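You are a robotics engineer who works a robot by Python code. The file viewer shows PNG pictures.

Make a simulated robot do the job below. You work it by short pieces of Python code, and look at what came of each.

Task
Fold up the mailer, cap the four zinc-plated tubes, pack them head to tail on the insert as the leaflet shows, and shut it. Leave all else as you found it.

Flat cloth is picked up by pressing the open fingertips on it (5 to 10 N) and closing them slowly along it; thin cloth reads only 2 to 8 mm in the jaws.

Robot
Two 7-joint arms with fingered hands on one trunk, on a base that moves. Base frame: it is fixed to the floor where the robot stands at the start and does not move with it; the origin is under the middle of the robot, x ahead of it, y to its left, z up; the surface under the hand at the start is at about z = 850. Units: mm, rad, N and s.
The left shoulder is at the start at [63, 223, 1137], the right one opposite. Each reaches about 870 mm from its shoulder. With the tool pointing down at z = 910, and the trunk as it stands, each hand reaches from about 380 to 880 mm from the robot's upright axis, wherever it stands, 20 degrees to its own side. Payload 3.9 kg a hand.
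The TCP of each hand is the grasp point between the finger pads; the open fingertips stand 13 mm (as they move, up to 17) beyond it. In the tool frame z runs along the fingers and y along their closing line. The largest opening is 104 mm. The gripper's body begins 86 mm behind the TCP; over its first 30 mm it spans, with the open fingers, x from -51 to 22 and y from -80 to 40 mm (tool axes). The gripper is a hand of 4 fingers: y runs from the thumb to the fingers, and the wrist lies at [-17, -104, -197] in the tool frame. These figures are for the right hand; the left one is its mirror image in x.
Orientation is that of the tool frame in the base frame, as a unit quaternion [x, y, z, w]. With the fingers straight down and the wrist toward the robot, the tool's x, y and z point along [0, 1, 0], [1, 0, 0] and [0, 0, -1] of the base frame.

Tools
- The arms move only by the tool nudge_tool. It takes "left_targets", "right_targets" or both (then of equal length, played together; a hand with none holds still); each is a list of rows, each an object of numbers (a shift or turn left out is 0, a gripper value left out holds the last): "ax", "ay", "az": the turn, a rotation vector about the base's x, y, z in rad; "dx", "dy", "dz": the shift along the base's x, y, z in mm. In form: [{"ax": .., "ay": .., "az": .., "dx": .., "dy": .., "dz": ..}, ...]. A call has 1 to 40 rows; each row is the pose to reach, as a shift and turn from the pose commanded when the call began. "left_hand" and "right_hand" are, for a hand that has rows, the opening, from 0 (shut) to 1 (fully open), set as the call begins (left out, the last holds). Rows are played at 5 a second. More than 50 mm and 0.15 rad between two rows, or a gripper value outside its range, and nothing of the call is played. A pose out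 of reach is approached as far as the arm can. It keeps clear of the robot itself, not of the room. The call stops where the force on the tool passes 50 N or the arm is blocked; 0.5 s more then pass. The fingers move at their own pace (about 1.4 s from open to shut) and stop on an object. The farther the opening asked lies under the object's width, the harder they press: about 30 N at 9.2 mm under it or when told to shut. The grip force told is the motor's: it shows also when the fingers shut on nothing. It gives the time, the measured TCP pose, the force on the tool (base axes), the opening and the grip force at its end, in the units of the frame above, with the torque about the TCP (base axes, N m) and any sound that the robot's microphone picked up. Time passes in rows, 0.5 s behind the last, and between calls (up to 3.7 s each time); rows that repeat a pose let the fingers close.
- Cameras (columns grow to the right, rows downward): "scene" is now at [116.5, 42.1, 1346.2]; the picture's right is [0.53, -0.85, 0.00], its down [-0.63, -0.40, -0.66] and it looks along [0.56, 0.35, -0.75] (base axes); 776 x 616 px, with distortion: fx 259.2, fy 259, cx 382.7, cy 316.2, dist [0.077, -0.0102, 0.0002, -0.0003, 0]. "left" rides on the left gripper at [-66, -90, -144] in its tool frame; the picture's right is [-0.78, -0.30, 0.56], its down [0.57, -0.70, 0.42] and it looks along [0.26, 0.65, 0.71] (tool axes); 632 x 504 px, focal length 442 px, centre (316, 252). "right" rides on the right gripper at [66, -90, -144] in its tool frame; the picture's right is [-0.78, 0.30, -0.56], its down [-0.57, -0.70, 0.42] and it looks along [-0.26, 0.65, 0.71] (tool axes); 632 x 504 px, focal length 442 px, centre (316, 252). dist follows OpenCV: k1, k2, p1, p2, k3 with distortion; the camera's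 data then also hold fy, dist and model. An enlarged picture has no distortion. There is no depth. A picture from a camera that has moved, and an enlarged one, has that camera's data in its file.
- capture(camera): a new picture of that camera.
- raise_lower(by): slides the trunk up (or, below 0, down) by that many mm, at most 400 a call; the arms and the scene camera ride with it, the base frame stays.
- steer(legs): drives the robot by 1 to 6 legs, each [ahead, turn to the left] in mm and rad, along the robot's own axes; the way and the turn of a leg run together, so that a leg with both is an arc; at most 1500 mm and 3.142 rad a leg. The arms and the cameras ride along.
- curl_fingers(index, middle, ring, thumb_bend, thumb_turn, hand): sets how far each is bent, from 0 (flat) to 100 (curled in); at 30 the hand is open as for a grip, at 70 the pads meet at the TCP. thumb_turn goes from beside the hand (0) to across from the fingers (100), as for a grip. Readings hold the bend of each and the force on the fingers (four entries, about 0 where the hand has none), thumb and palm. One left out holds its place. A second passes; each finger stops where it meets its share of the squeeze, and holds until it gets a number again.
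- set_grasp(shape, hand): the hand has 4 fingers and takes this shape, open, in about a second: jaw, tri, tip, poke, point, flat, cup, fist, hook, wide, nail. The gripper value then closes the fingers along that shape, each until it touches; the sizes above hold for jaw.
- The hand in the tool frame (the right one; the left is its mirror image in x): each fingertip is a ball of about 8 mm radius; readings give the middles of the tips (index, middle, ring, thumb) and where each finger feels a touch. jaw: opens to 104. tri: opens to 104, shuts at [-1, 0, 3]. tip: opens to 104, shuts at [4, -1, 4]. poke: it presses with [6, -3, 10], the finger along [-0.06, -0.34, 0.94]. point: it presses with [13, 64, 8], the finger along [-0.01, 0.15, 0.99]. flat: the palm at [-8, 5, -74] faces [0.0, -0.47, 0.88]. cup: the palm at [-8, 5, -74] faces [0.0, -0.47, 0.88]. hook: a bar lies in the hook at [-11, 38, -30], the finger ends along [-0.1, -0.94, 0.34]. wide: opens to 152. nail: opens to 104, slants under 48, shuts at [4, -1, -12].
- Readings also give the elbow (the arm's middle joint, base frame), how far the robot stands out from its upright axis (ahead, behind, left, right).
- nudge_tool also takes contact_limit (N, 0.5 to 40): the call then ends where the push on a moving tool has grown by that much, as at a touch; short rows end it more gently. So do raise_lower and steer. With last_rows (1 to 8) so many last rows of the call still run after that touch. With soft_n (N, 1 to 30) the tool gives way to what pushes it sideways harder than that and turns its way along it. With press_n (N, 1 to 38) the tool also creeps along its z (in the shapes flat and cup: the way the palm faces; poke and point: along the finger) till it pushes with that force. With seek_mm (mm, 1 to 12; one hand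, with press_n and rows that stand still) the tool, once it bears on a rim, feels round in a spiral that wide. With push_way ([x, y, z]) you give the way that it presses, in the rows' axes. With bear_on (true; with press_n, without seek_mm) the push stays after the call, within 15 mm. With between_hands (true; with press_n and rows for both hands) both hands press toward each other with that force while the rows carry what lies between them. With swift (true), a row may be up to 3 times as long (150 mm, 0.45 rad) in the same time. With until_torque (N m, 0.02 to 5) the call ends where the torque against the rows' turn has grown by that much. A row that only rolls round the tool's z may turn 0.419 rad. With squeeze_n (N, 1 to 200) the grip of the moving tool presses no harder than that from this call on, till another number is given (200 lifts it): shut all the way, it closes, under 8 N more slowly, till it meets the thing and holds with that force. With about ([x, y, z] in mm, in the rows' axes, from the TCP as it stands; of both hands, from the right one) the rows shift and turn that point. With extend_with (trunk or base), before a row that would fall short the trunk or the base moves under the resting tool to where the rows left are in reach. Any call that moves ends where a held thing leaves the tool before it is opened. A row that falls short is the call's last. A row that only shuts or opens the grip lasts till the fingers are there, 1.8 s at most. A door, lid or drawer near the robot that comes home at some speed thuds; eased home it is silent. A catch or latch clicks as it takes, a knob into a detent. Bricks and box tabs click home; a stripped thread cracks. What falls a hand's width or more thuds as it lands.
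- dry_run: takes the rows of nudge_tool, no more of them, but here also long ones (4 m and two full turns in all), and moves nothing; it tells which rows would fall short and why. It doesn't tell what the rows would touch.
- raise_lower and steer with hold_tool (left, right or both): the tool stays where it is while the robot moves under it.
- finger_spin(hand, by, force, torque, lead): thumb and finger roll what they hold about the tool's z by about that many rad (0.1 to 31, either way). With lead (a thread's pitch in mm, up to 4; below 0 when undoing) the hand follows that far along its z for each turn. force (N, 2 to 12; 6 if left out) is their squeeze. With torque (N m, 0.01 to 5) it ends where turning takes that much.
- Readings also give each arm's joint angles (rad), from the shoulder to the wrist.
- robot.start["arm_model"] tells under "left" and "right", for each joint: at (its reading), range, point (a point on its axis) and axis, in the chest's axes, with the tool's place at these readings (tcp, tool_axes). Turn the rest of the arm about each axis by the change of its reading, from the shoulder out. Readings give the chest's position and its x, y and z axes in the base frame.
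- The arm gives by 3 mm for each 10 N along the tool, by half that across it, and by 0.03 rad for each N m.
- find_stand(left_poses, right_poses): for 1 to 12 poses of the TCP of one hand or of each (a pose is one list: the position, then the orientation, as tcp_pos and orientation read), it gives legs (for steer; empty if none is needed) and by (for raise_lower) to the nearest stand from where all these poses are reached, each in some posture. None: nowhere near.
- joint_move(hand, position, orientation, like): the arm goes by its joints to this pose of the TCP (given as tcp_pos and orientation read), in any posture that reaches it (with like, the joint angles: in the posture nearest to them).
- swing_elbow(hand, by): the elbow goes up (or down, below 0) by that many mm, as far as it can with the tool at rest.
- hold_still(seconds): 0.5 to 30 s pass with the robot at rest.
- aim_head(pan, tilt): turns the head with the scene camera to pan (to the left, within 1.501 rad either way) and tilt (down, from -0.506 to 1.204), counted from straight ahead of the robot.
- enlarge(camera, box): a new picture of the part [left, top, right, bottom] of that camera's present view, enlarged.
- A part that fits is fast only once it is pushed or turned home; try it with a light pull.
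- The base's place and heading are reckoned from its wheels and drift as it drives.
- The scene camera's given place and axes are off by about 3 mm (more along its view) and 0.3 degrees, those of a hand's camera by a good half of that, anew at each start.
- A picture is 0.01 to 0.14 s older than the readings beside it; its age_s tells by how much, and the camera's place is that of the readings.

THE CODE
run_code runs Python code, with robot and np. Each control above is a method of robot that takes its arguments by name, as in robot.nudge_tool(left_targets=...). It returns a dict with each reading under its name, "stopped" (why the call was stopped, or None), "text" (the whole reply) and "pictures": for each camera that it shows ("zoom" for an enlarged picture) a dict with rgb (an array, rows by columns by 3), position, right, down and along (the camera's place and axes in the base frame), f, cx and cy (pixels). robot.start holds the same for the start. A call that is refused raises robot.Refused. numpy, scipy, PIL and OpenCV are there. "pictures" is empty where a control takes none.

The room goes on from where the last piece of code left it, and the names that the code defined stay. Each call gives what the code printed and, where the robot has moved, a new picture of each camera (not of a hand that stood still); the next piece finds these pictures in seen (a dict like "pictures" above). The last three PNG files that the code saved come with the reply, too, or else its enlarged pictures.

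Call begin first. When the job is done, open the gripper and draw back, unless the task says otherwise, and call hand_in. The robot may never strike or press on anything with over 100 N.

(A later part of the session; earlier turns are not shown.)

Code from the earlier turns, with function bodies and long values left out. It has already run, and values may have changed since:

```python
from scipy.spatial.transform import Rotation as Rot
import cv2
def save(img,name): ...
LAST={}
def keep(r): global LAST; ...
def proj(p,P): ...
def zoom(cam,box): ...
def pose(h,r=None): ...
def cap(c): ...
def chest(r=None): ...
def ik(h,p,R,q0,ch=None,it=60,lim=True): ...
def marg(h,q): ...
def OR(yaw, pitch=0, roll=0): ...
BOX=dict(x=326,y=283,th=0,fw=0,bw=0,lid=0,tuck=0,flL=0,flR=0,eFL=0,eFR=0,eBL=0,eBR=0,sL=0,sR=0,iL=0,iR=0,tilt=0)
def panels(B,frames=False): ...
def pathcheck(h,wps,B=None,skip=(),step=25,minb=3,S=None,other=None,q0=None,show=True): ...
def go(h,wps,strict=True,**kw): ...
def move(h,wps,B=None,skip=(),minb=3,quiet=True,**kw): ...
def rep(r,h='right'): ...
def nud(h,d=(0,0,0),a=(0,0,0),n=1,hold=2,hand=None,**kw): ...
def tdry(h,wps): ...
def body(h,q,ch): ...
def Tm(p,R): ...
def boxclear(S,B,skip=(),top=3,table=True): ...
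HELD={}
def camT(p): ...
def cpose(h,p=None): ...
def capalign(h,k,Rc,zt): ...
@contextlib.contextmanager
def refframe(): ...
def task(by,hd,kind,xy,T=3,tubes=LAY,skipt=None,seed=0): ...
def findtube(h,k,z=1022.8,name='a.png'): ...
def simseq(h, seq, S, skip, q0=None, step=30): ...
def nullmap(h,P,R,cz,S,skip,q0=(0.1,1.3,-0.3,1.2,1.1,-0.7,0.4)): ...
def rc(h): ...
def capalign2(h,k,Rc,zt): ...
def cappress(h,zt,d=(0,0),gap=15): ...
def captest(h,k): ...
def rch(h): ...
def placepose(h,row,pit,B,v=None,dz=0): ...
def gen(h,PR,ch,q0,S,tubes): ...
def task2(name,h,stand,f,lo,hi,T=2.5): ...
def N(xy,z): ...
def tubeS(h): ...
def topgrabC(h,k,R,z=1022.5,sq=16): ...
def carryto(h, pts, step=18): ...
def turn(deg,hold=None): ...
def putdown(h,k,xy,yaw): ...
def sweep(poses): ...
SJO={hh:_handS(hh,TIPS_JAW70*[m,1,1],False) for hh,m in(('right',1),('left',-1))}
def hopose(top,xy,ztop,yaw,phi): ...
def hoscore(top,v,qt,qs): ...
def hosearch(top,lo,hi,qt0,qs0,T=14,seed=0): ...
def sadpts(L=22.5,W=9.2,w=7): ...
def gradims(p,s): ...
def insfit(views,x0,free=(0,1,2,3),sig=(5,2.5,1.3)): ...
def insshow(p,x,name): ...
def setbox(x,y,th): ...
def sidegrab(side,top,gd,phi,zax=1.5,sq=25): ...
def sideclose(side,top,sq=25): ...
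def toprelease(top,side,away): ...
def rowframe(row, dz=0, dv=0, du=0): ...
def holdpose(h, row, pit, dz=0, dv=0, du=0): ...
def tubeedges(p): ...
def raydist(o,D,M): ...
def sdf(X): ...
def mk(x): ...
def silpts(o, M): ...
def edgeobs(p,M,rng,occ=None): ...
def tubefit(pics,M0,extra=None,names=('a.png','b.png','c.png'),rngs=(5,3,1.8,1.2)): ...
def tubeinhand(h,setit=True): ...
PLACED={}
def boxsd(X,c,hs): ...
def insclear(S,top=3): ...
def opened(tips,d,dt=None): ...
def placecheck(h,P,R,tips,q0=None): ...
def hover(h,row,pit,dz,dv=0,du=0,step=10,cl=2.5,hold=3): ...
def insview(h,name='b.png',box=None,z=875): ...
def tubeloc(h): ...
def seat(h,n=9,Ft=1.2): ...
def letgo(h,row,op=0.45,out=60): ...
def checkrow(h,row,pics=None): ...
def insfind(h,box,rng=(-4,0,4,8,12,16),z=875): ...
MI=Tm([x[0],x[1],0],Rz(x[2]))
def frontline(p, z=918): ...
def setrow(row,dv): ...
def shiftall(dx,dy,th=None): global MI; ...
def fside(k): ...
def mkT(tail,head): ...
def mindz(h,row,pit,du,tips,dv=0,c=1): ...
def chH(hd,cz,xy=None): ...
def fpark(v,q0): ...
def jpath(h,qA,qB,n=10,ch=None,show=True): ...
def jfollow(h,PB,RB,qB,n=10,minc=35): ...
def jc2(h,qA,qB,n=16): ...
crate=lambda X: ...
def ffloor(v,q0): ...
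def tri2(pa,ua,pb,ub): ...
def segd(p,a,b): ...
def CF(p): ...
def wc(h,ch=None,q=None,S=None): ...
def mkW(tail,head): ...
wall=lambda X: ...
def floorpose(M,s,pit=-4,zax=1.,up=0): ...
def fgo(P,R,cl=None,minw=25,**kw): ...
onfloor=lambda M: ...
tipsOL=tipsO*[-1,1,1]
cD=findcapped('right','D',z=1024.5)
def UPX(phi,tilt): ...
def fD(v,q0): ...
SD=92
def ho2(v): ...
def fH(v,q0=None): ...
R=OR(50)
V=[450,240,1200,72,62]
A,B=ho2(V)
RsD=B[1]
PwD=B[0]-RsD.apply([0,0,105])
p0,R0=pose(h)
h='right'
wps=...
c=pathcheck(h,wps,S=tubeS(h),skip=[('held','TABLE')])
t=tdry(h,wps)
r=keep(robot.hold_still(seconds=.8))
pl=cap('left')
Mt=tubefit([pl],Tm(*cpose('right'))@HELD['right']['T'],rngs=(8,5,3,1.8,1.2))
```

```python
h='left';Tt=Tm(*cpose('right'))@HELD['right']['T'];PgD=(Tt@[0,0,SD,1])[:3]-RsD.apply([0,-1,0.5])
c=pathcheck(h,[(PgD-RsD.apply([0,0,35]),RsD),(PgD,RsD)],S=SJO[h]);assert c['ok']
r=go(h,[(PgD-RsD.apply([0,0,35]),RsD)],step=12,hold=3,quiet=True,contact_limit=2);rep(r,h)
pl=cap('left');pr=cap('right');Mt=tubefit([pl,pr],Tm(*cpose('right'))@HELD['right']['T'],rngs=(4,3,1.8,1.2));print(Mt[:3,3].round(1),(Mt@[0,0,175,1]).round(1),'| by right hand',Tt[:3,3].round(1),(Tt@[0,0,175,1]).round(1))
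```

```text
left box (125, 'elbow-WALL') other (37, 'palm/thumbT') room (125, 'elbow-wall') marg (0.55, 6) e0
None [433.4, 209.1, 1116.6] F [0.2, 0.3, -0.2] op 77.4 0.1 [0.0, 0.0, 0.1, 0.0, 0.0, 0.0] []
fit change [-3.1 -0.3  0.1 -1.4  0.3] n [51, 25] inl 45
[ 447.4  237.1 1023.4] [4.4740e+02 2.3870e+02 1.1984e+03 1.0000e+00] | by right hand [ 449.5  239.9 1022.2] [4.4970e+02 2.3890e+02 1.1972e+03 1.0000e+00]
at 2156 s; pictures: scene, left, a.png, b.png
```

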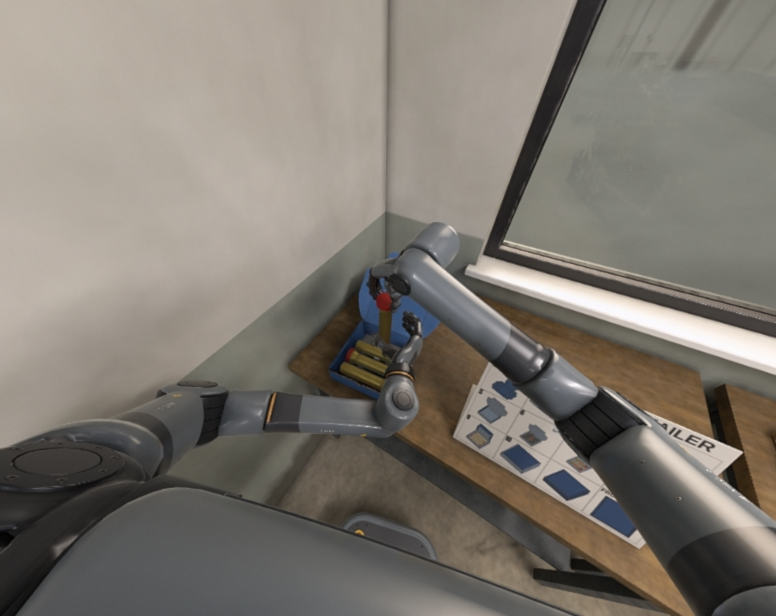

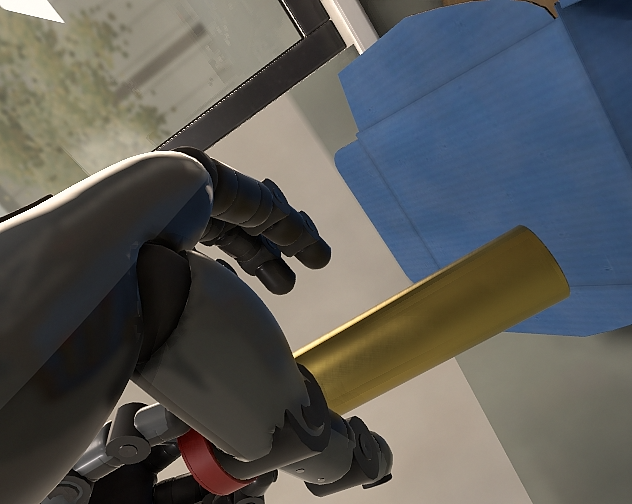

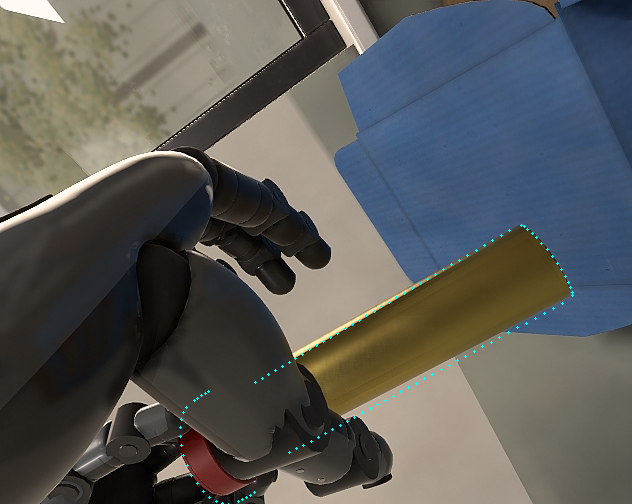

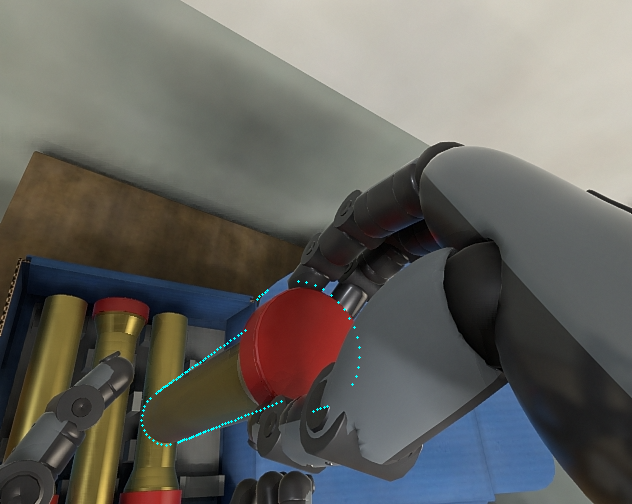

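```python
PgD=(Tt@[0,0,SD,1])[:3]+[-1,-1,0]-RsD.apply([0,-1,0.0])
r=go(h,[(PgD,RsD)],step=8,hold=3,quiet=True,contact_limit=2);rep(r,h);assert not r['stopped']
sideclose('left','right',sq=22)
HELD['left']=dict(k='D',T=np.linalg.inv(Tm(*cpose('left')))@Tm(*cpose('right'))@HELD['right']['T']);print(HELD['left']['T'][:3,3].round(1),(HELD['left']['T']@[0,0,175,1]).round(1))
T=tubeinhand('left')
```

```text
None [449.6, 236.3, 1114.7] F [0.4, -0.2, 0.0] op 77.4 0.0 [0.0, 0.0, 0.0, 0.0, 0.1, 0.0] []
None [449.8, 236.4, 1114.6] F [0.0, 1.1, 0.2] op 25.4 22.1 [11.7, 6.4, 2.3, 0.1, 20.1, 0.1] []
[[-7.2, 12.7, 3.5], [10.8, 14.8, 1.8], [30.9, 16.4, -1.1], [0.0, -22.3, 3.0]] [[-8.1, 17.6, 3.7], [11.2, 18.2, 3.7], [30.9, 21.2, 0.3], [0.6, -27.2, 2.9]]
None [448.8, 238.8, 1196.4] F [-1.7, -0.7, -2.9] op 40.9 15.9 [7.8, 8.4, 0.0, 0.0, 16.2, 0.1] []
[0.44, 0.14, -0.02] [-0.56, -0.18, -2.83]
[-89.8  -2.   12.4] [84.3 -1.6 -5.7  1. ]
fit change [-3.3 -0.6 -0.1  5.3 -0.1] n [71] inl 73
tube in hand: tail [-89.8  -7.5  12.6] head [ 83.4  -0.1 -11.3]
at 2162 s; pictures: scene, left, a.png
```

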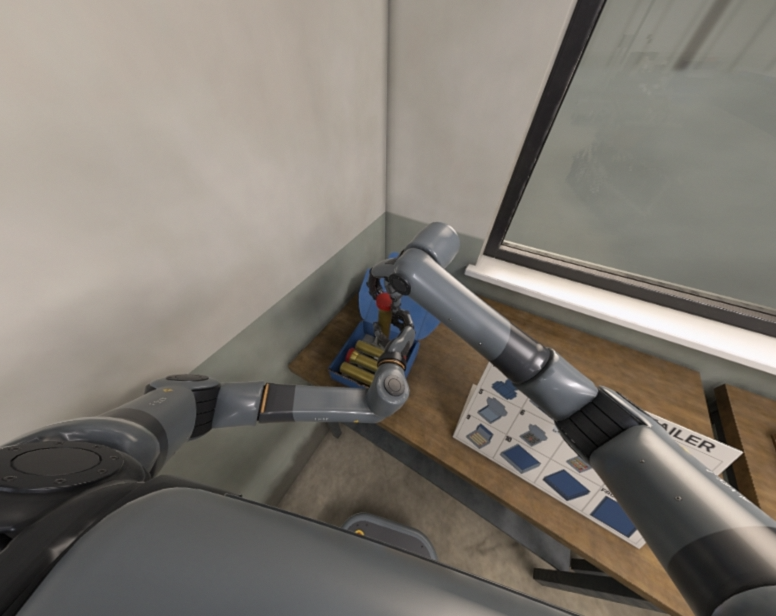

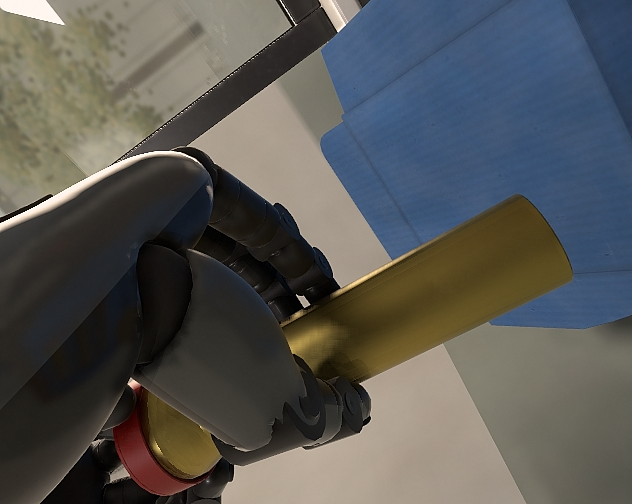

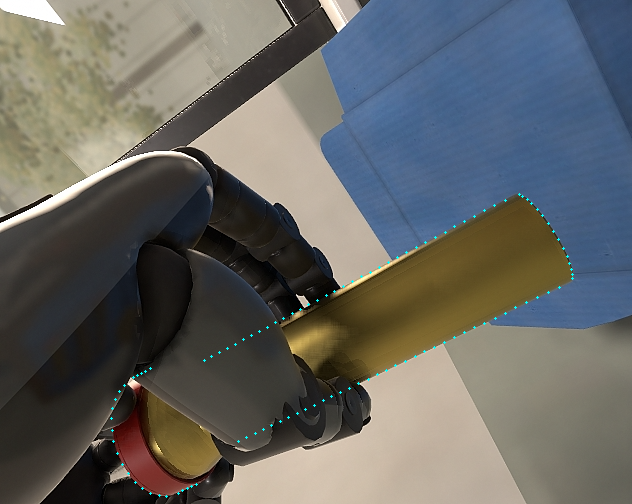

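```python
r=nud('left',hand=0.5,hold=5)
p0,R0=pose('left');RsD=UPX(62,2.5)
r=go('left',[(p0+RsD.apply([0,-1.0,2.5]),RsD)],step=2,astep=.03,hold=3,quiet=True,contact_limit=2);assert not r['stopped']
sideclose('left','right',sq=22)
HELD['left']=dict(k='D',T=np.linalg.inv(Tm(*cpose('left')))@Tm(*cpose('right'))@HELD['right']['T']);print(HELD['left']['T'][:3,3].round(1),(HELD['left']['T']@[0,0,175,1]).round(1))
T=tubeinhand('left')
```

```text
None [449.6, 236.2, 1114.6] F [-0.6, 0.7, -0.6] op 51.1 0.2 [0.1, 0.0, 0.0, 0.0, 0.0, 0.0] []
None [451.0, 240.8, 1112.7] F [0.8, 0.9, 0.1] op 24.8 22.1 [14.0, 5.5, 3.3, 0.0, 21.4, 0.0] []
[[-7.9, 15.2, 3.8], [10.9, 15.4, 1.9], [31.6, 17.3, -1.1], [0.1, -18.9, 1.1]] [[-9.2, 20.7, 3.5], [11.1, 21.1, 4.3], [31.8, 22.7, -0.4], [1.3, -24.0, 3.2]]
None [448.8, 238.8, 1196.5] F [-1.4, -0.2, -2.1] op 40.7 15.9 [7.5, 9.2, 0.0, 0.0, 16.8, 0.0] []
[0.31, 0.18, -0.16] [-0.38, -0.07, -2.96]
[-90.1  -0.1   2.2] [84.7  1.3 -6.4  1. ]
fit change [-1.6  0.6  0.1  3.2 -0.9] n [70] inl 87
tube in hand: tail [-89.8  -3.3   3.9] head [84.6  1.3 -9.4]
at 2168 s; pictures: scene, left, a.png
```

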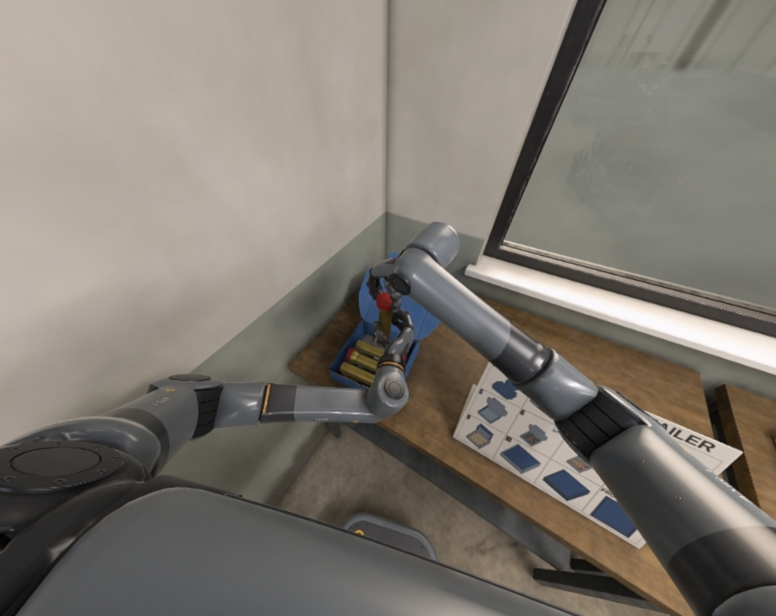

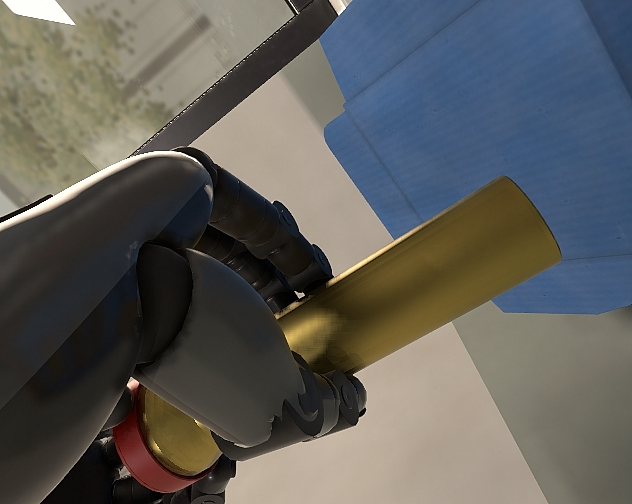

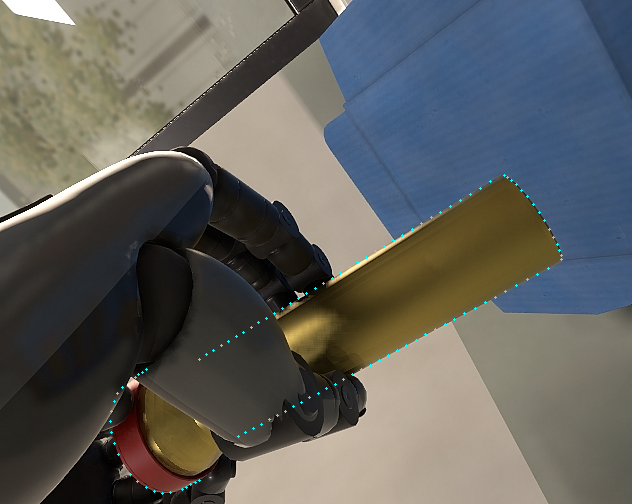

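```python
r=nud('right',hand=0.78,hold=7);HELD.pop('right');print(r['left_touch'])
r=nud('right',(0,0,45),n=9,hold=1,contact_limit=4);assert not r['stopped']
r=move('right',[(np.array([500,150,1270.]),OR(62)),(np.array([550,-10,1250.]),OR(48,8))],step=30);rc('right')
h='left';T=tubeinhand(h);tips=np.array(LAST['left_fingertips']);print(LAST['left_touch'])
for pit in(15,20,25,30):
    for du in (0,-3,-6):print(pit,du,mindz(h,4,pit,du,tips,dv=2),mindz(h,4,pit,du,tipsOL,dv=2))
```

```text
None [450.8, 240.3, 1195.4] F [-0.1, -0.1, -0.9] op 82.0 0.0 [0.1, 0.0, 0.0, 0.1, 0.0, 0.0] []
[[-8.4, 15.0, 3.1], [10.9, 15.2, 1.5], [30.8, 16.0, -2.1], [0.4, -17.5, 0.3]]
None [449.8, 238.4, 1241.6] F [-1.1, 0.4, 0.5] op 82.0 0.1 [0.0, 0.0, 0.0, 0.0, 0.0, 0.0] []
right box (118, 'thumbT-LEAF') other (71, 'thumbT/palm') room (184, 'elbow-leaf') marg (0.38, 4) e0
   clear right (192, 'palm-leaf') [(119, 'thumbT-LEAF'), (273, 'middleT-flR'), (298, 'indexT-lid')] elb [ 287. -357. 1256.] q [ 0.44  0.72 -0.33  2.13  0.74 -1.36  0.3 ]
fit change [-1.5 -1.6 -0.9 -1.  -3.2] n [72] inl 90
tube in hand: tail [-90.8  -0.4   3.5] head [ 83.5  -0.7 -13. ]
[[-9.0, 15.7, 2.6], [10.8, 15.2, 2.2], [30.9, 15.6, -2.6], [-0.4, -17.9, -0.2]]
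15 0 (41, (15.8, 'thumbT-row3'), (1, 'middleT-bw')) (99, (13.6, 'thumbT-row3'), (-1, 'middleT-lid'))
15 -3 (36, (10.2, 'thumbT-row3'), (1, 'middleD-lid')) (44, (11.6, 'thumbT-row3'), (1, 'middleT-bw'))
15 -6 (33, (6.0, 'thumbT-row3'), (1, 'middleD-bw')) (41, (7.4, 'thumbT-row3'), (1, 'middleT-bw'))
20 0 (39, (13.4, 'thumb3-row3'), (1, 'middleT-bw')) (99, (13.1, 'thumbT-row3'), (0, 'middleT-lid'))
20 -3 (32, (6.0, 'thumb3-row3'), (1, 'middleD-lid')) (42, (9.6, 'thumbT-row3'), (1, 'middleT-bw'))
20 -6 (30, (2.6, 'thumb3-row3'), (1, 'middleD-bw')) (39, (5.3, 'thumbT-row3'), (1, 'middleT-bw'))
25 0 (37, (8.9, 'thumbD-row3'), (1, 'middleT-bw')) (42, (10.8, 'thumb3-row3'), (1, 'middleT-lid'))
25 -3 (30, (1.3, 'thumbD-row3'), (2, 'middleD-lid')) (39, (6.7, 'thumb3-row3'), (1, 'middleT-bw'))
25 -6 (31, (1.2, 'thumbD-row3'), (5, 'middleD-bw')) (36, (2.5, 'thumb3-row3'), (1, 'middleT-bw'))
30 0 (35, (4.4, 'thumbD-row3'), (1, 'middleT-bw')) (39, (5.6, 'thumbD-row3'), (1, 'middleT-lid'))
30 -3 (33, (1.3, 'thumbD-row3'), (3, 'middleT-bw')) (36, (1.7, 'thumbD-row3'), (1, 'middleT-bw'))
30 -6 (34, (1.2, 'thumbD-row3'), (6, 'middleT-bw')) (37, (1.8, 'thumb3-row3'), (3, 'middleT-bw'))
at 2176 s; pictures: scene, right, a.png
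```

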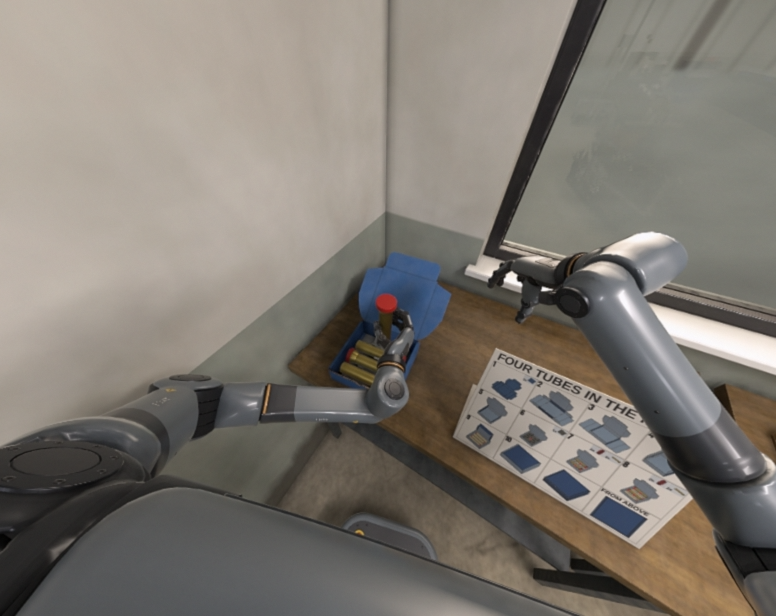

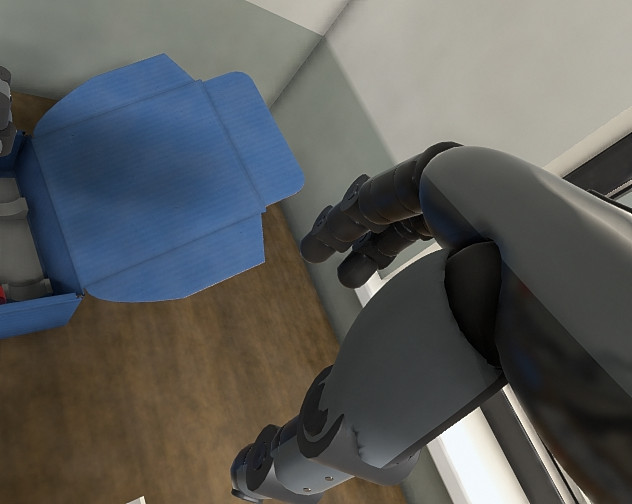

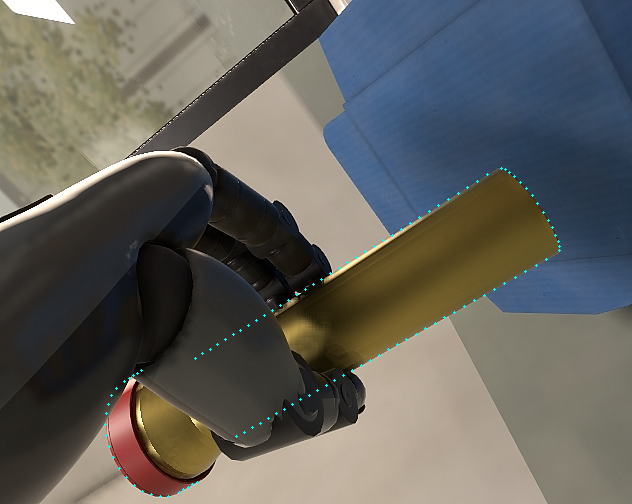

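```python
P1,R1=holdpose(h,4,28,dz=150,dv=2,du=-25);p0,R0=pose(h)
wps=[(p0+(P1-p0)*f+[0,0,15*np.sin(np.pi*f)],Rot.from_rotvec((R1*R0.inv()).as_rotvec()*f)*R0) for f in(.33,.66,1)]
c=pathcheck(h,wps,S=tubeS(h));print(c['q'].round(2))
P2,R2=holdpose(h,4,28,dz=34,dv=2,du=-3);q,e,_=ik(h,P2,R2,c['q']);print(q.round(2),e,marg(h,q),boxclear(body(h,q,chest()),BOX,(),2))
if c['ok'] and c['marg'][0]>.2:
    for w in wps:
        r=move(h,[w],step=25,astep=.12,hold=0,minb=30);assert rc(h)>30;print(r['left_touch'])
    r=hover(h,4,28,85,dv=2,du=-3,step=12);T=tubeinhand(h);tubeloc(h);M3=checkrow(h,3)
```

```text
left box (92, 'held-iL') other (190, 'ringK/indexT') room (104, 'elbow-wall') marg (0.72, 6) e0
[ 0.29  0.7  -0.81  1.51 -0.44 -0.35  1.39]
[ 0.25  0.1  -0.23  0.87 -0.94  0.11  1.16] 0.1905706624483512 (0.51, 2) [(30, 'fore-fw'), (65, 'palm-iL')]
left box (114, 'elbow-WALL') other (190, 'ringK/indexT') room (114, 'elbow-wall') marg (0.72, 6) e0
   clear left (115, 'elbow-wall') [(115, 'elbow-WALL'), (151, 'cam-sR'), (152, 'cam-iR')] elb [  26.  369. 1241.] q [ 0.44  0.71 -1.16  1.75 -0.74 -1.12  0.73]
[[-7.9, 14.6, 2.9], [10.7, 15.3, 1.3], [31.4, 16.9, -1.8], [-0.4, -18.1, -0.3]]
left box (106, 'elbow-WALL') other (198, 'middleK/indexT') room (106, 'elbow-wall') marg (0.76, 4) e0
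   clear left (105, 'elbow-wall') [(105, 'elbow-WALL'), (146, 'indexT-lid'), (157, 'indexT-bw')] elb [   0.  379. 1242.] q [ 0.36  0.76 -0.99  1.72 -0.56 -0.8   1.07]
[[-9.0, 15.0, 3.0], [10.7, 14.6, 2.8], [30.9, 16.7, -2.3], [0.3, -18.6, -0.8]]
left box (103, 'ringT-lid') other (228, 'indexK/indexT') room (105, 'elbow-wall') marg (0.81, 4) e0
   clear left (121, 'elbow-wall') [(103, 'ringT-lid'), (114, 'indexT-bw'), (121, 'elbow-WALL')] elb [ -10.  363. 1224.] q [ 0.28  0.69 -0.8   1.51 -0.44 -0.35  1.38]
[[-8.3, 14.8, 3.5], [11.1, 15.6, 2.3], [31.2, 15.6, -1.9], [0.1, -18.5, -0.4]]
None [528.0, 291.4, 965.8] F [0.4, 0.8, -0.4] op 25.1 22.3 [12.4, 4.9, 2.5, 0.1, 20.7, 0.0] []
   clear left (143, 'fore-table') [(41, 'ringT-lid'), (46, 'indexT-bw'), (73, 'ringT-flL')] elb [  16.  297. 1188.] q [ 0.26  0.4  -0.6   1.16 -0.66 -0.12  1.31]
fit change [ 0.   0.2  0.  -0.4  0.1] n [73] inl 91
tube in hand: tail [-90.7  -0.3   3.3] head [ 83.5  -1.  -12.6]
   tube on insert: tail [ 71.3 -83.6 970.7] head [ 71.1  91.4 970.4]
fit change [-0.5  1.7  0.  -0.1 -0. ] n [10] inl 12
row 3 tail [ 23.8  84.2 885. ] head [ 23.6 -90.8 885. ]
at 2184 s; pictures: scene, left, a.png
```

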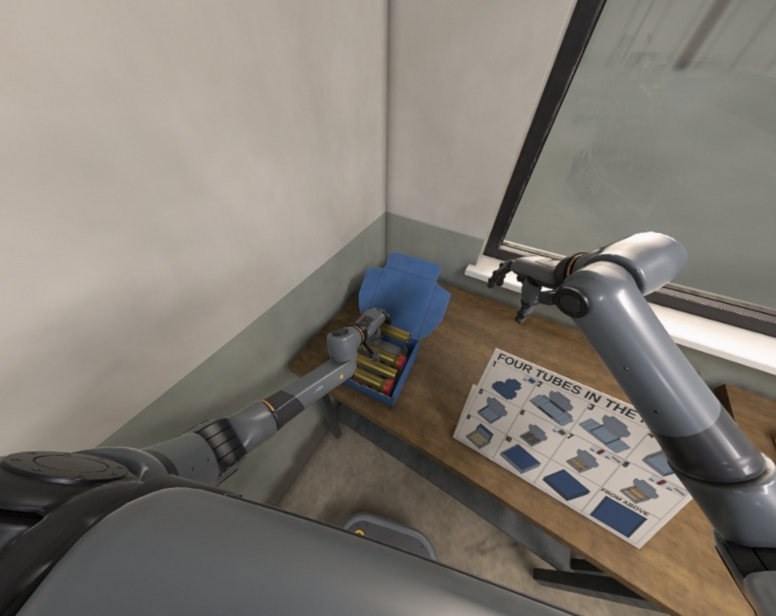

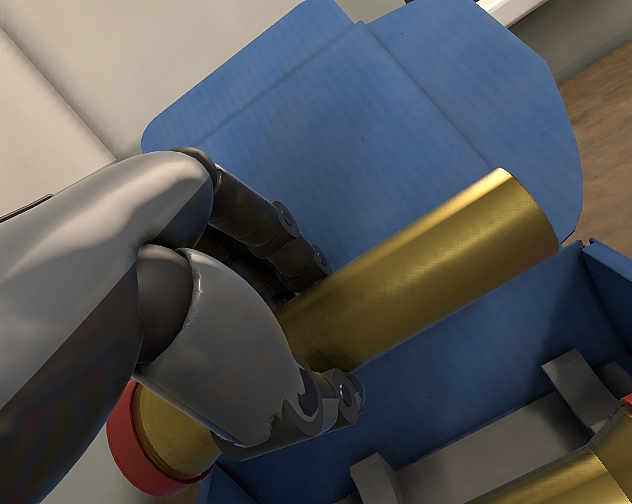

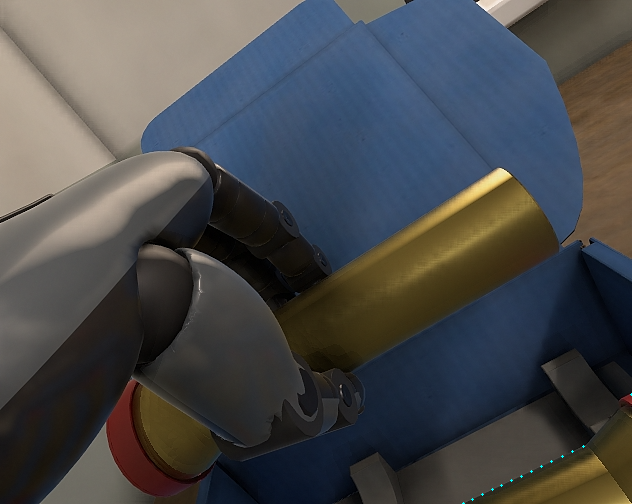

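```python
x,p=insfind(h,(330,300,632,504),rng=(-3,0,3))
pl=cap(h);im=pl['rgb'].copy();V=panels(BOX)['bw']
for i in range(4):
    for t in np.linspace(0,1,50):
        u=proj(pl,(V[i]+(V[(i+1)%4]-V[i])*t)[None])[0];cv2.circle(im,tuple(int(round(k)) for k in u),1,(255,255,0),-1)
save(im,'a.png');print((np.linalg.inv(MI)@np.c_[V,np.ones(4)].T).T.round(1))
r=hover(h,4,27,50,dv=2,du=-3,step=7,cl=2);tubeloc(h)
```

```text
insert [([455.1, 274.2, 6.7], 50), ([460.5, 275.5, 6.7], 41), ([454.7, 277.7, 6.7], 41), ([452.1, 273.7, 9.0], 37), ([452.1, 276.6, 8.8], 34)]
[[ 109.  -110.   851.     1. ]
 [ 110.2 -110.   918.5    1. ]
 [ 106.2  110.   918.5    1. ]
 [ 105.1  110.   851.     1. ]]
None [531.4, 287.3, 930.9] F [-0.3, 1.3, 0.0] op 24.4 22.1 [12.3, 4.0, 2.4, 0.1, 19.2, 0.0] []
   clear left (116, 'fore-table') [(13, 'ringT-lid'), (14, 'ringT-bw'), (48, 'fore-fw')] elb [  29.  263. 1180.] q [ 0.26  0.26 -0.48  0.99 -0.74 -0.03  1.22]
   tube on insert: tail [ 75.  -86.6 934.5] head [ 75.2  88.4 934.5]
at 2186 s; pictures: scene, left, b.png, a.png
```

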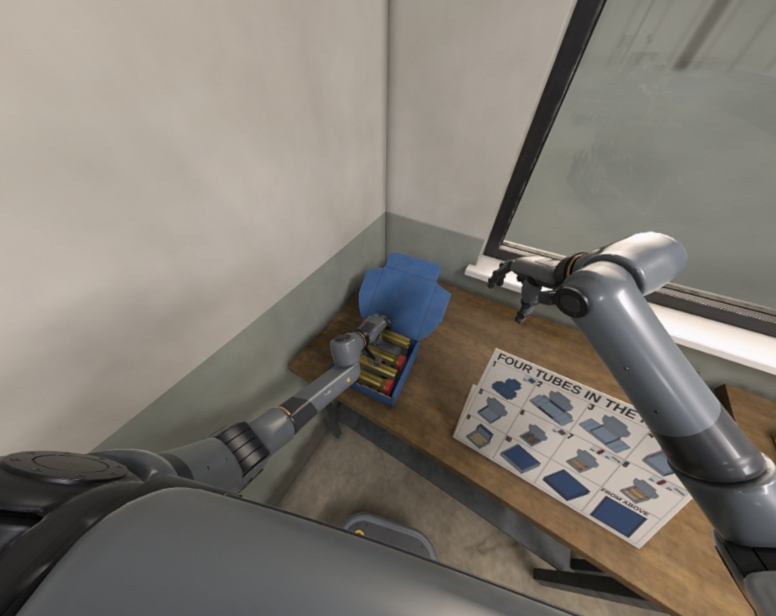

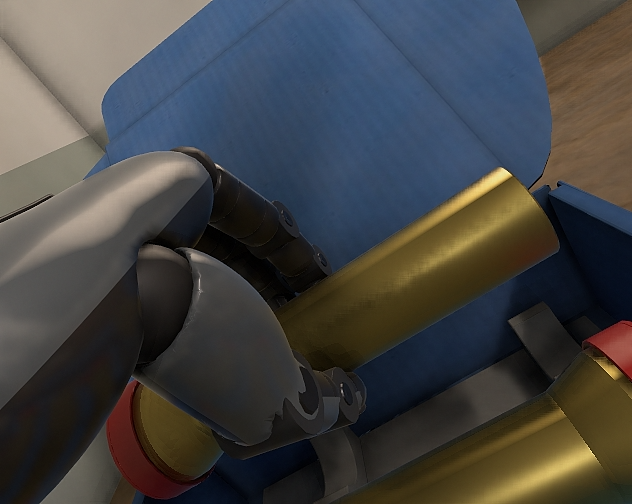

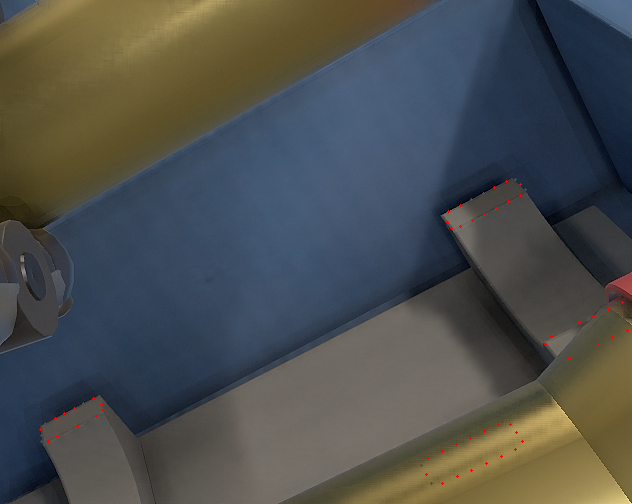

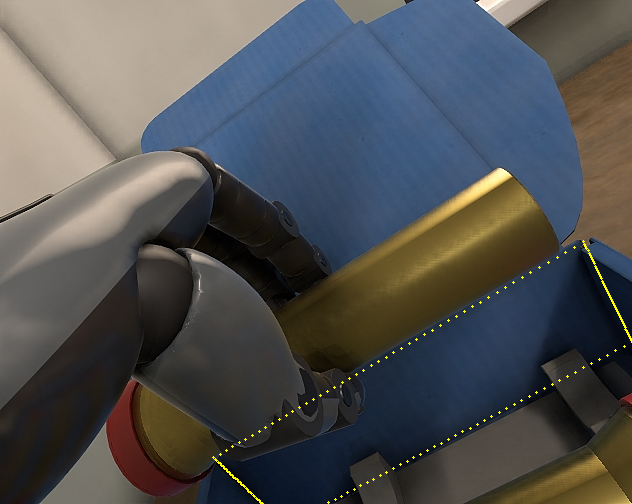

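```python
T=tubeinhand(h)
r=hover(h,4,27,40,dv=2.5,du=-3.5,step=4,cl=1.5,hold=4);tubeloc(h);print(r.get('left_mean force'))
r=hover(h,4,27,34.5,dv=2.5,du=-3.5,step=2,cl=1.5,hold=4);tubeloc(h);print(r.get('left_mean force'),r['left_touch'])
p0,R0=cpose(h);print(placecheck(h,p0,R0,np.array(LAST['left_fingertips']))[:2],placecheck(h,p0,R0,tipsOL)[:2])
```

```text
fit change [-0.5  0.2 -0.3 -0.4 -0.9] n [77] inl 92
tube in hand: tail [-91.    0.1   3.5] head [ 83.2  -2.1 -13.2]
None [527.1, 289.6, 922.0] F [-0.7, -0.8, 0.8] op 24.4 22.0 [12.3, 4.0, 2.5, 0.0, 19.2, 0.0] []
   clear left (107, 'fore-table') [(7, 'ringT-bw'), (7, 'ringT-lid'), (40, 'fore-fw')] elb [  30.  255. 1177.] q [ 0.26  0.22 -0.42  0.94 -0.75  0.02  1.17]
   tube on insert: tail [ 72.4 -85.9 924.6] head [ 72.5  89.1 924.7]
[-0.05, -0.04, 0.19]
None [530.5, 288.6, 915.9] F [-0.3, 0.2, 0.1] op 24.4 22.1 [12.2, 4.2, 2.7, 0.0, 19.5, 0.0] []
   clear left (101, 'fore-table') [(2, 'ringT-bw'), (2, 'ringT-lid'), (34, 'fore-fw')] elb [  33.  242. 1178.] q [ 0.26  0.16 -0.35  0.89 -0.77  0.06  1.1 ]
   tube on insert: tail [ 74.  -85.3 919.6] head [ 73.8  89.7 920.2]
[0.39, 0.01, 0.48] [[-8.2, 14.9, 3.1], [10.6, 15.5, 1.1], [30.2, 16.7, -3.1], [-0.2, -18.1, -0.4]]
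([(2, 'ringT-bw'), (2, 'ringT-lid')], [(5.0, 'thumbD-row3'), (29.0, 'thumbT-sad4L')]) ([(-2, 'middleT-bw'), (-2, 'middleT-lid')], [(2.5, 'thumbD-row3'), (27.8, 'thumbT-sad4L')])
at 2190 s; pictures: scene, left, a.png
```

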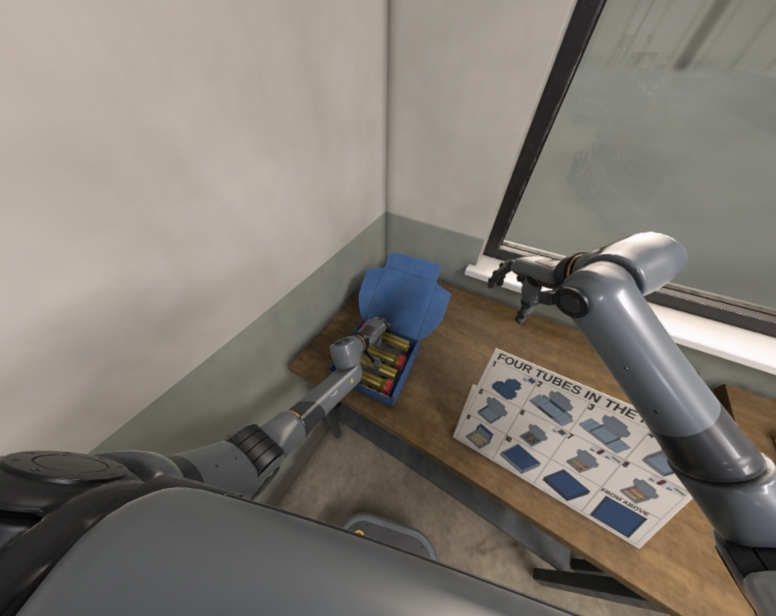

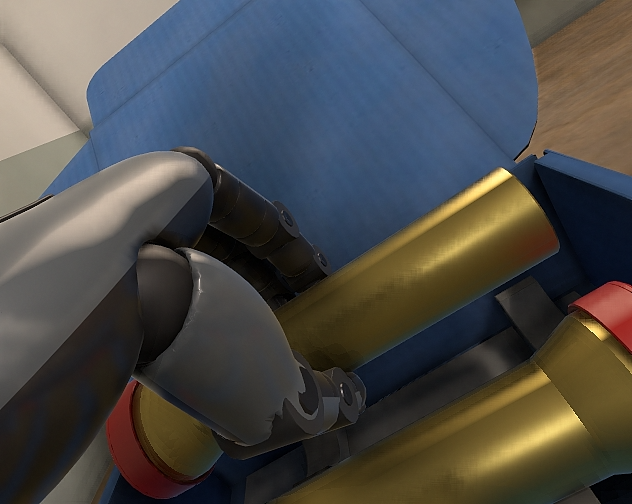

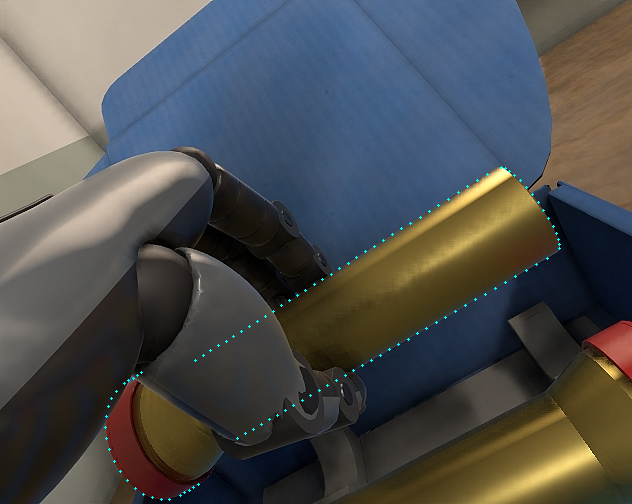

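```python
r=nud(h,(-2.2,0,.3),hold=3);print(r['left_mean force'])
r=nud(h,hand=0.365,hold=7);print(r['left_fingertips'],r['left_mean force'],r.get('left_touch'),[(k,r[k]) for k in r if 'heard' in k])
```

```text
None [530.1, 288.2, 914.8] F [0.1, 0.5, -0.6] op 24.4 22.2 [12.3, 4.3, 3.3, 0.0, 20.5, 0.0] []
[-0.06, -0.66, 0.03]
None [530.2, 287.4, 915.8] F [-0.1, 0.5, -0.1] op 37.7 0.0 [0.0, 0.0, 0.1, 0.0, 0.0, 0.0] []
[[-9.3, 26.7, 3.5], [11.2, 25.8, 2.7], [31.5, 26.8, 0.2], [-0.1, -27.5, 2.8]] [-0.05, -0.04, -0.69] None []
at 2194 s; pictures: scene, left
```

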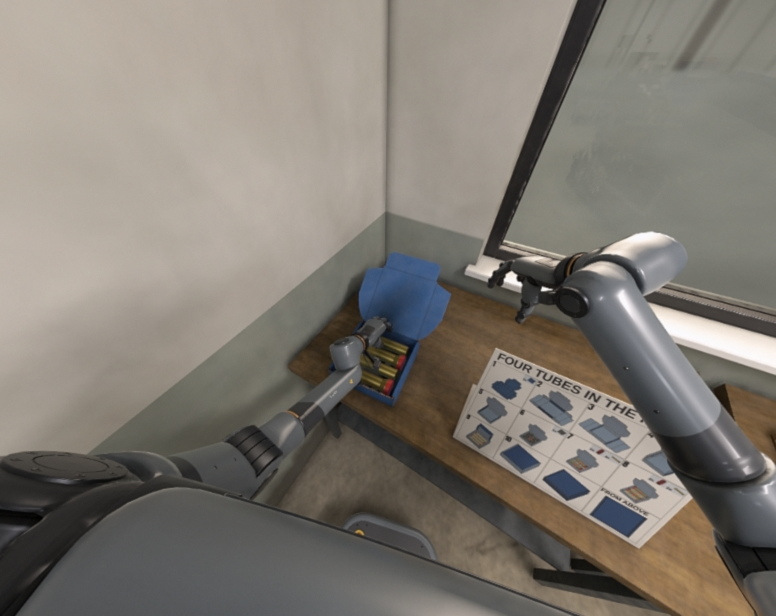

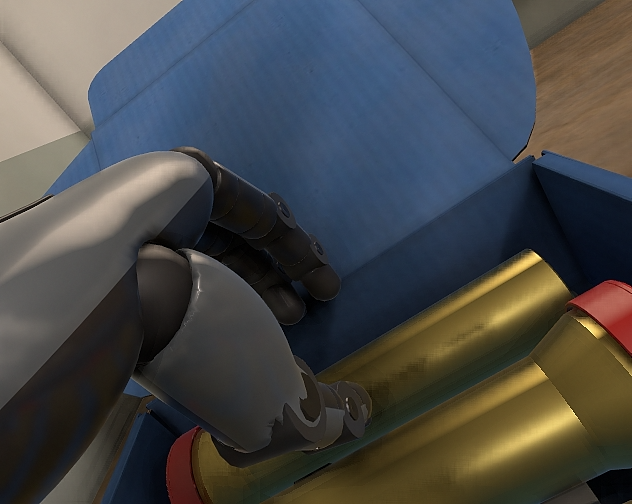

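```python
HELD.pop(h);setrow(4,2.5);p0,R0=pose(h)
r=go(h,[(p0+[-6,0,20],None)],step=5,quiet=True,contact_limit=3);assert not r['stopped']
r=go(h,[(p0+[-40,5,90],OR(7,20))],step=15,quiet=True);rc(h)
r=move(h,[(np.array([420,320,1075.]),OR(4,2))],step=20,hold=3);rc(h)
r=move('right',[(np.array([500,40,1200.]),OR(75,0))],step=25,hold=3,minb=40);rc('right')
pl=cap('left');pr=cap('right')
for row in(1,2,3,4):
    M=tubefit([pl,pr],PLACED[row],rngs=(3,1.8,1.2));L=np.linalg.inv(MI)@M;print('row',row,'tail',L[:3,3].round(1),'head',(L@[0,0,175,1])[:3].round(1))
p=zoom('scene',(315,300,445,420));save(p['rgb'],'c.png')
```

```text
clear left (102, 'elbow-wall') [(90, 'indexT-lid'), (94, 'indexT-bw'), (102, 'elbow-WALL')] elb [   2.  381. 1245.] q [ 0.38  0.77 -0.97  1.55 -0.27 -0.54  1.33]
left box (29, 'elbow-WALL') other (276, 'cam/indexT') room (29, 'elbow-wall') marg (0.53, 4) e0
   clear left (29, 'elbow-wall') [(29, 'elbow-WALL'), (149, 'ringT-iL'), (149, 'ringT-tL')] elb [  -6.  455. 1362.] q [ 0.62  1.21 -1.13  1.99  0.49 -0.76  1.04]
right box (85, 'thumbT-LEAF') other (200, 'indexD/cam') room (152, 'palm-leaf') marg (0.4, 4) e0
   clear right (152, 'palm-leaf') [(85, 'thumbT-LEAF'), (246, 'middleT-flR'), (260, 'middleT-lid')] elb [ 305. -334. 1266.] q [ 0.54  0.68 -0.48  2.03  1.   -1.38 -0.05]
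fit change [-2.1 -2.  -2.8  0.6 -2.8] n [45, 12] inl 38
row 1 tail [-74.8  88.3 886.1] head [-73.7 -86.6 881.1]
fit change [ 2.  -0.  -1.   2.1  4.8] n [64, 21] inl 63
row 2 tail [-23.4 -85.9 883. ] head [-27.1  88.9 891.4]
fit change [ 3.6  2.3 -2.  -1.   3.2] n [87, 16] inl 81
row 3 tail [ 24.   86.1 886.1] head [ 22.3 -88.8 891.7]
fit change [-2.  -0.7  2.4  2.3  3. ] n [70, 19] inl 67
row 4 tail [ 77.7 -82.6 880.6] head [ 73.7  92.3 885.9]
at 2200 s; pictures: scene, right, left, a.png, b.png, c.png
```

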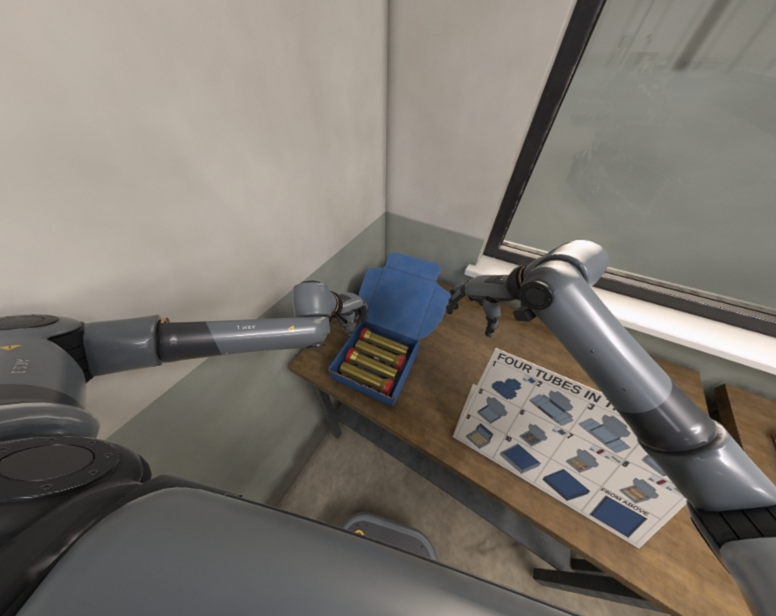

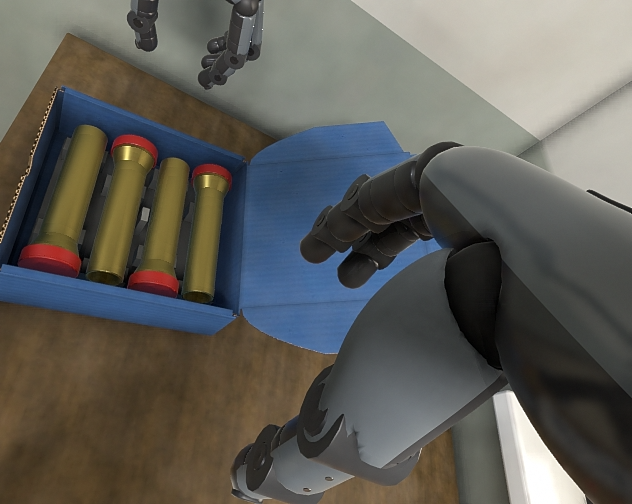

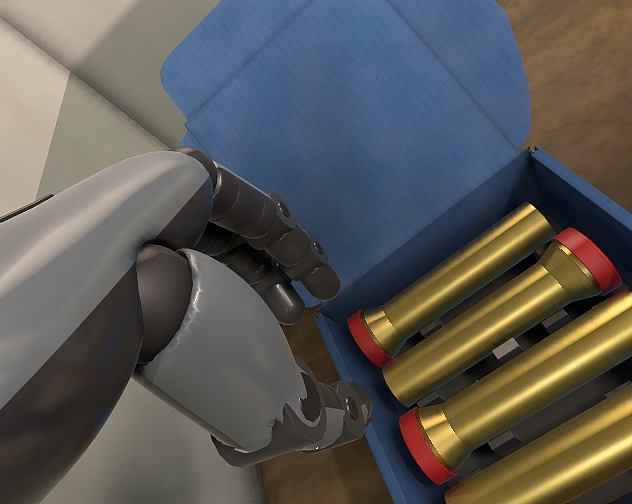

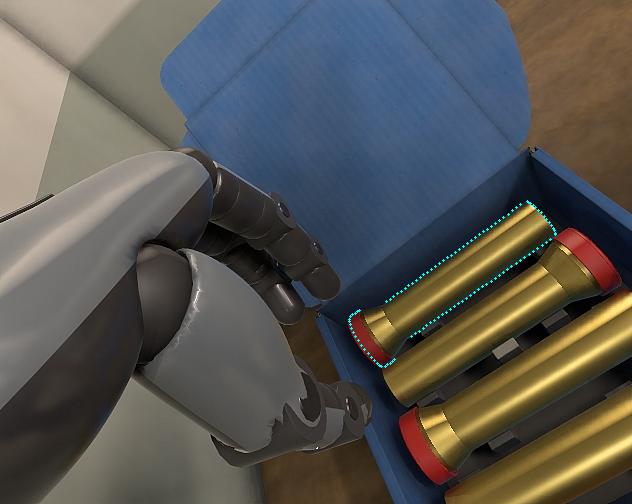

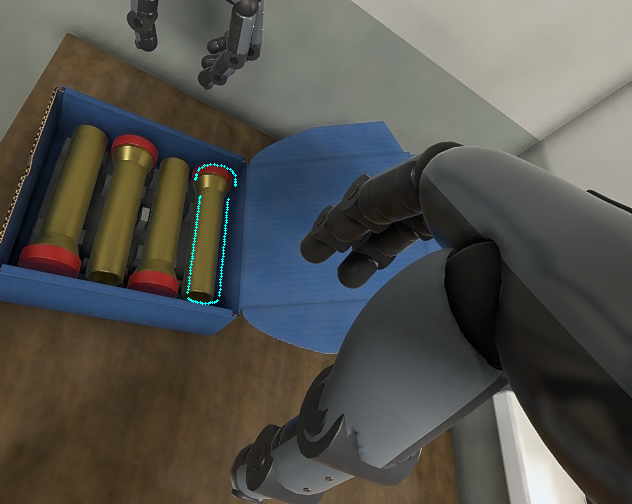

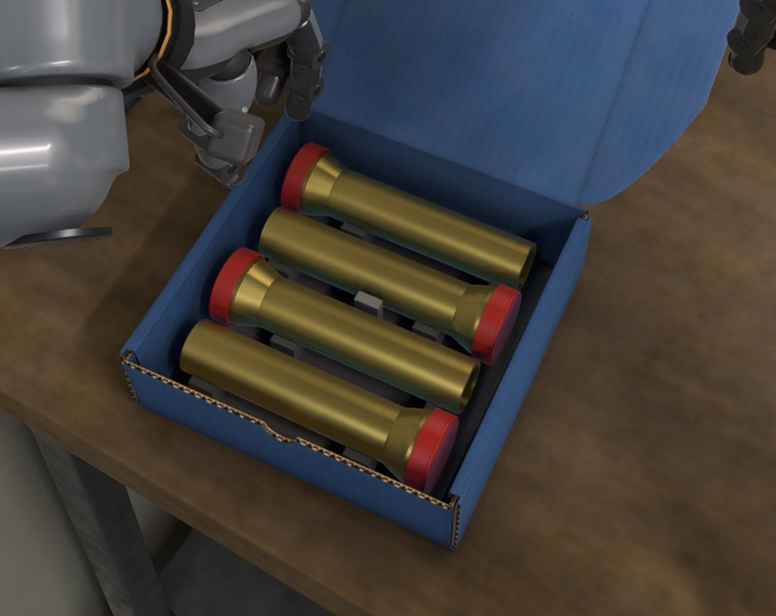

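```python
r=keep(robot.swing_elbow(hand='left',by=-150));rc('left')
pl=zoom('left',(330,180,632,504));pr=zoom('right',(0,100,260,330));ps=zoom('scene',(315,300,445,420))
fix=lambda M:np.repeat(np.r_[(M[2,3]-885)*.3,((M@[0,0,175,1])[2]-885)*.3],40)
import io,contextlib
for nm,pp in(('left',pl),('right',pr),('scene',ps)):
    o=[]
    for row in(1,2,3,4):
        with contextlib.redirect_stdout(io.StringIO()):M=tubefit([pp],PLACED[row],fix,rngs=(7,5,3,1.8,1.2),names=({'left':'a.png','right':'b.png','scene':'c.png'}[nm],))
        L=np.linalg.inv(MI)@M;o.append('%d: u %.1f/%.1f v %.1f'%(row,L[0,3],(L@[0,0,175,1])[0],(L@[0,0,87.5,1])[1]))
    print(nm,o)
```

```text
clear left (123, 'elbow-wall') [(123, 'elbow-WALL'), (150, 'ringT-iL'), (150, 'ringT-tL')] elb [ -39.  357. 1219.] q [ 0.17  0.68 -0.46  1.95  0.42 -1.1   0.43]
left ['1: u -74.9/-74.2 v 0.5', '2: u -24.4/-25.1 v 5.1', '3: u 24.4/25.2 v -1.6', '4: u 74.4/74.0 v 7.5']
right ['1: u -80.5/-79.8 v -2.7', '2: u -30.1/-30.5 v 1.7', '3: u 19.5/19.4 v -2.9', '4: u 69.6/68.7 v 3.9']
scene ['1: u -109.7/-62.3 v -4.0', '2: u -25.9/-27.9 v -1.7', '3: u 22.4/23.9 v -8.6', '4: u 73.4/71.9 v 1.6']
at 2202 s; pictures: scene, a.png, b.png, c.png
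```

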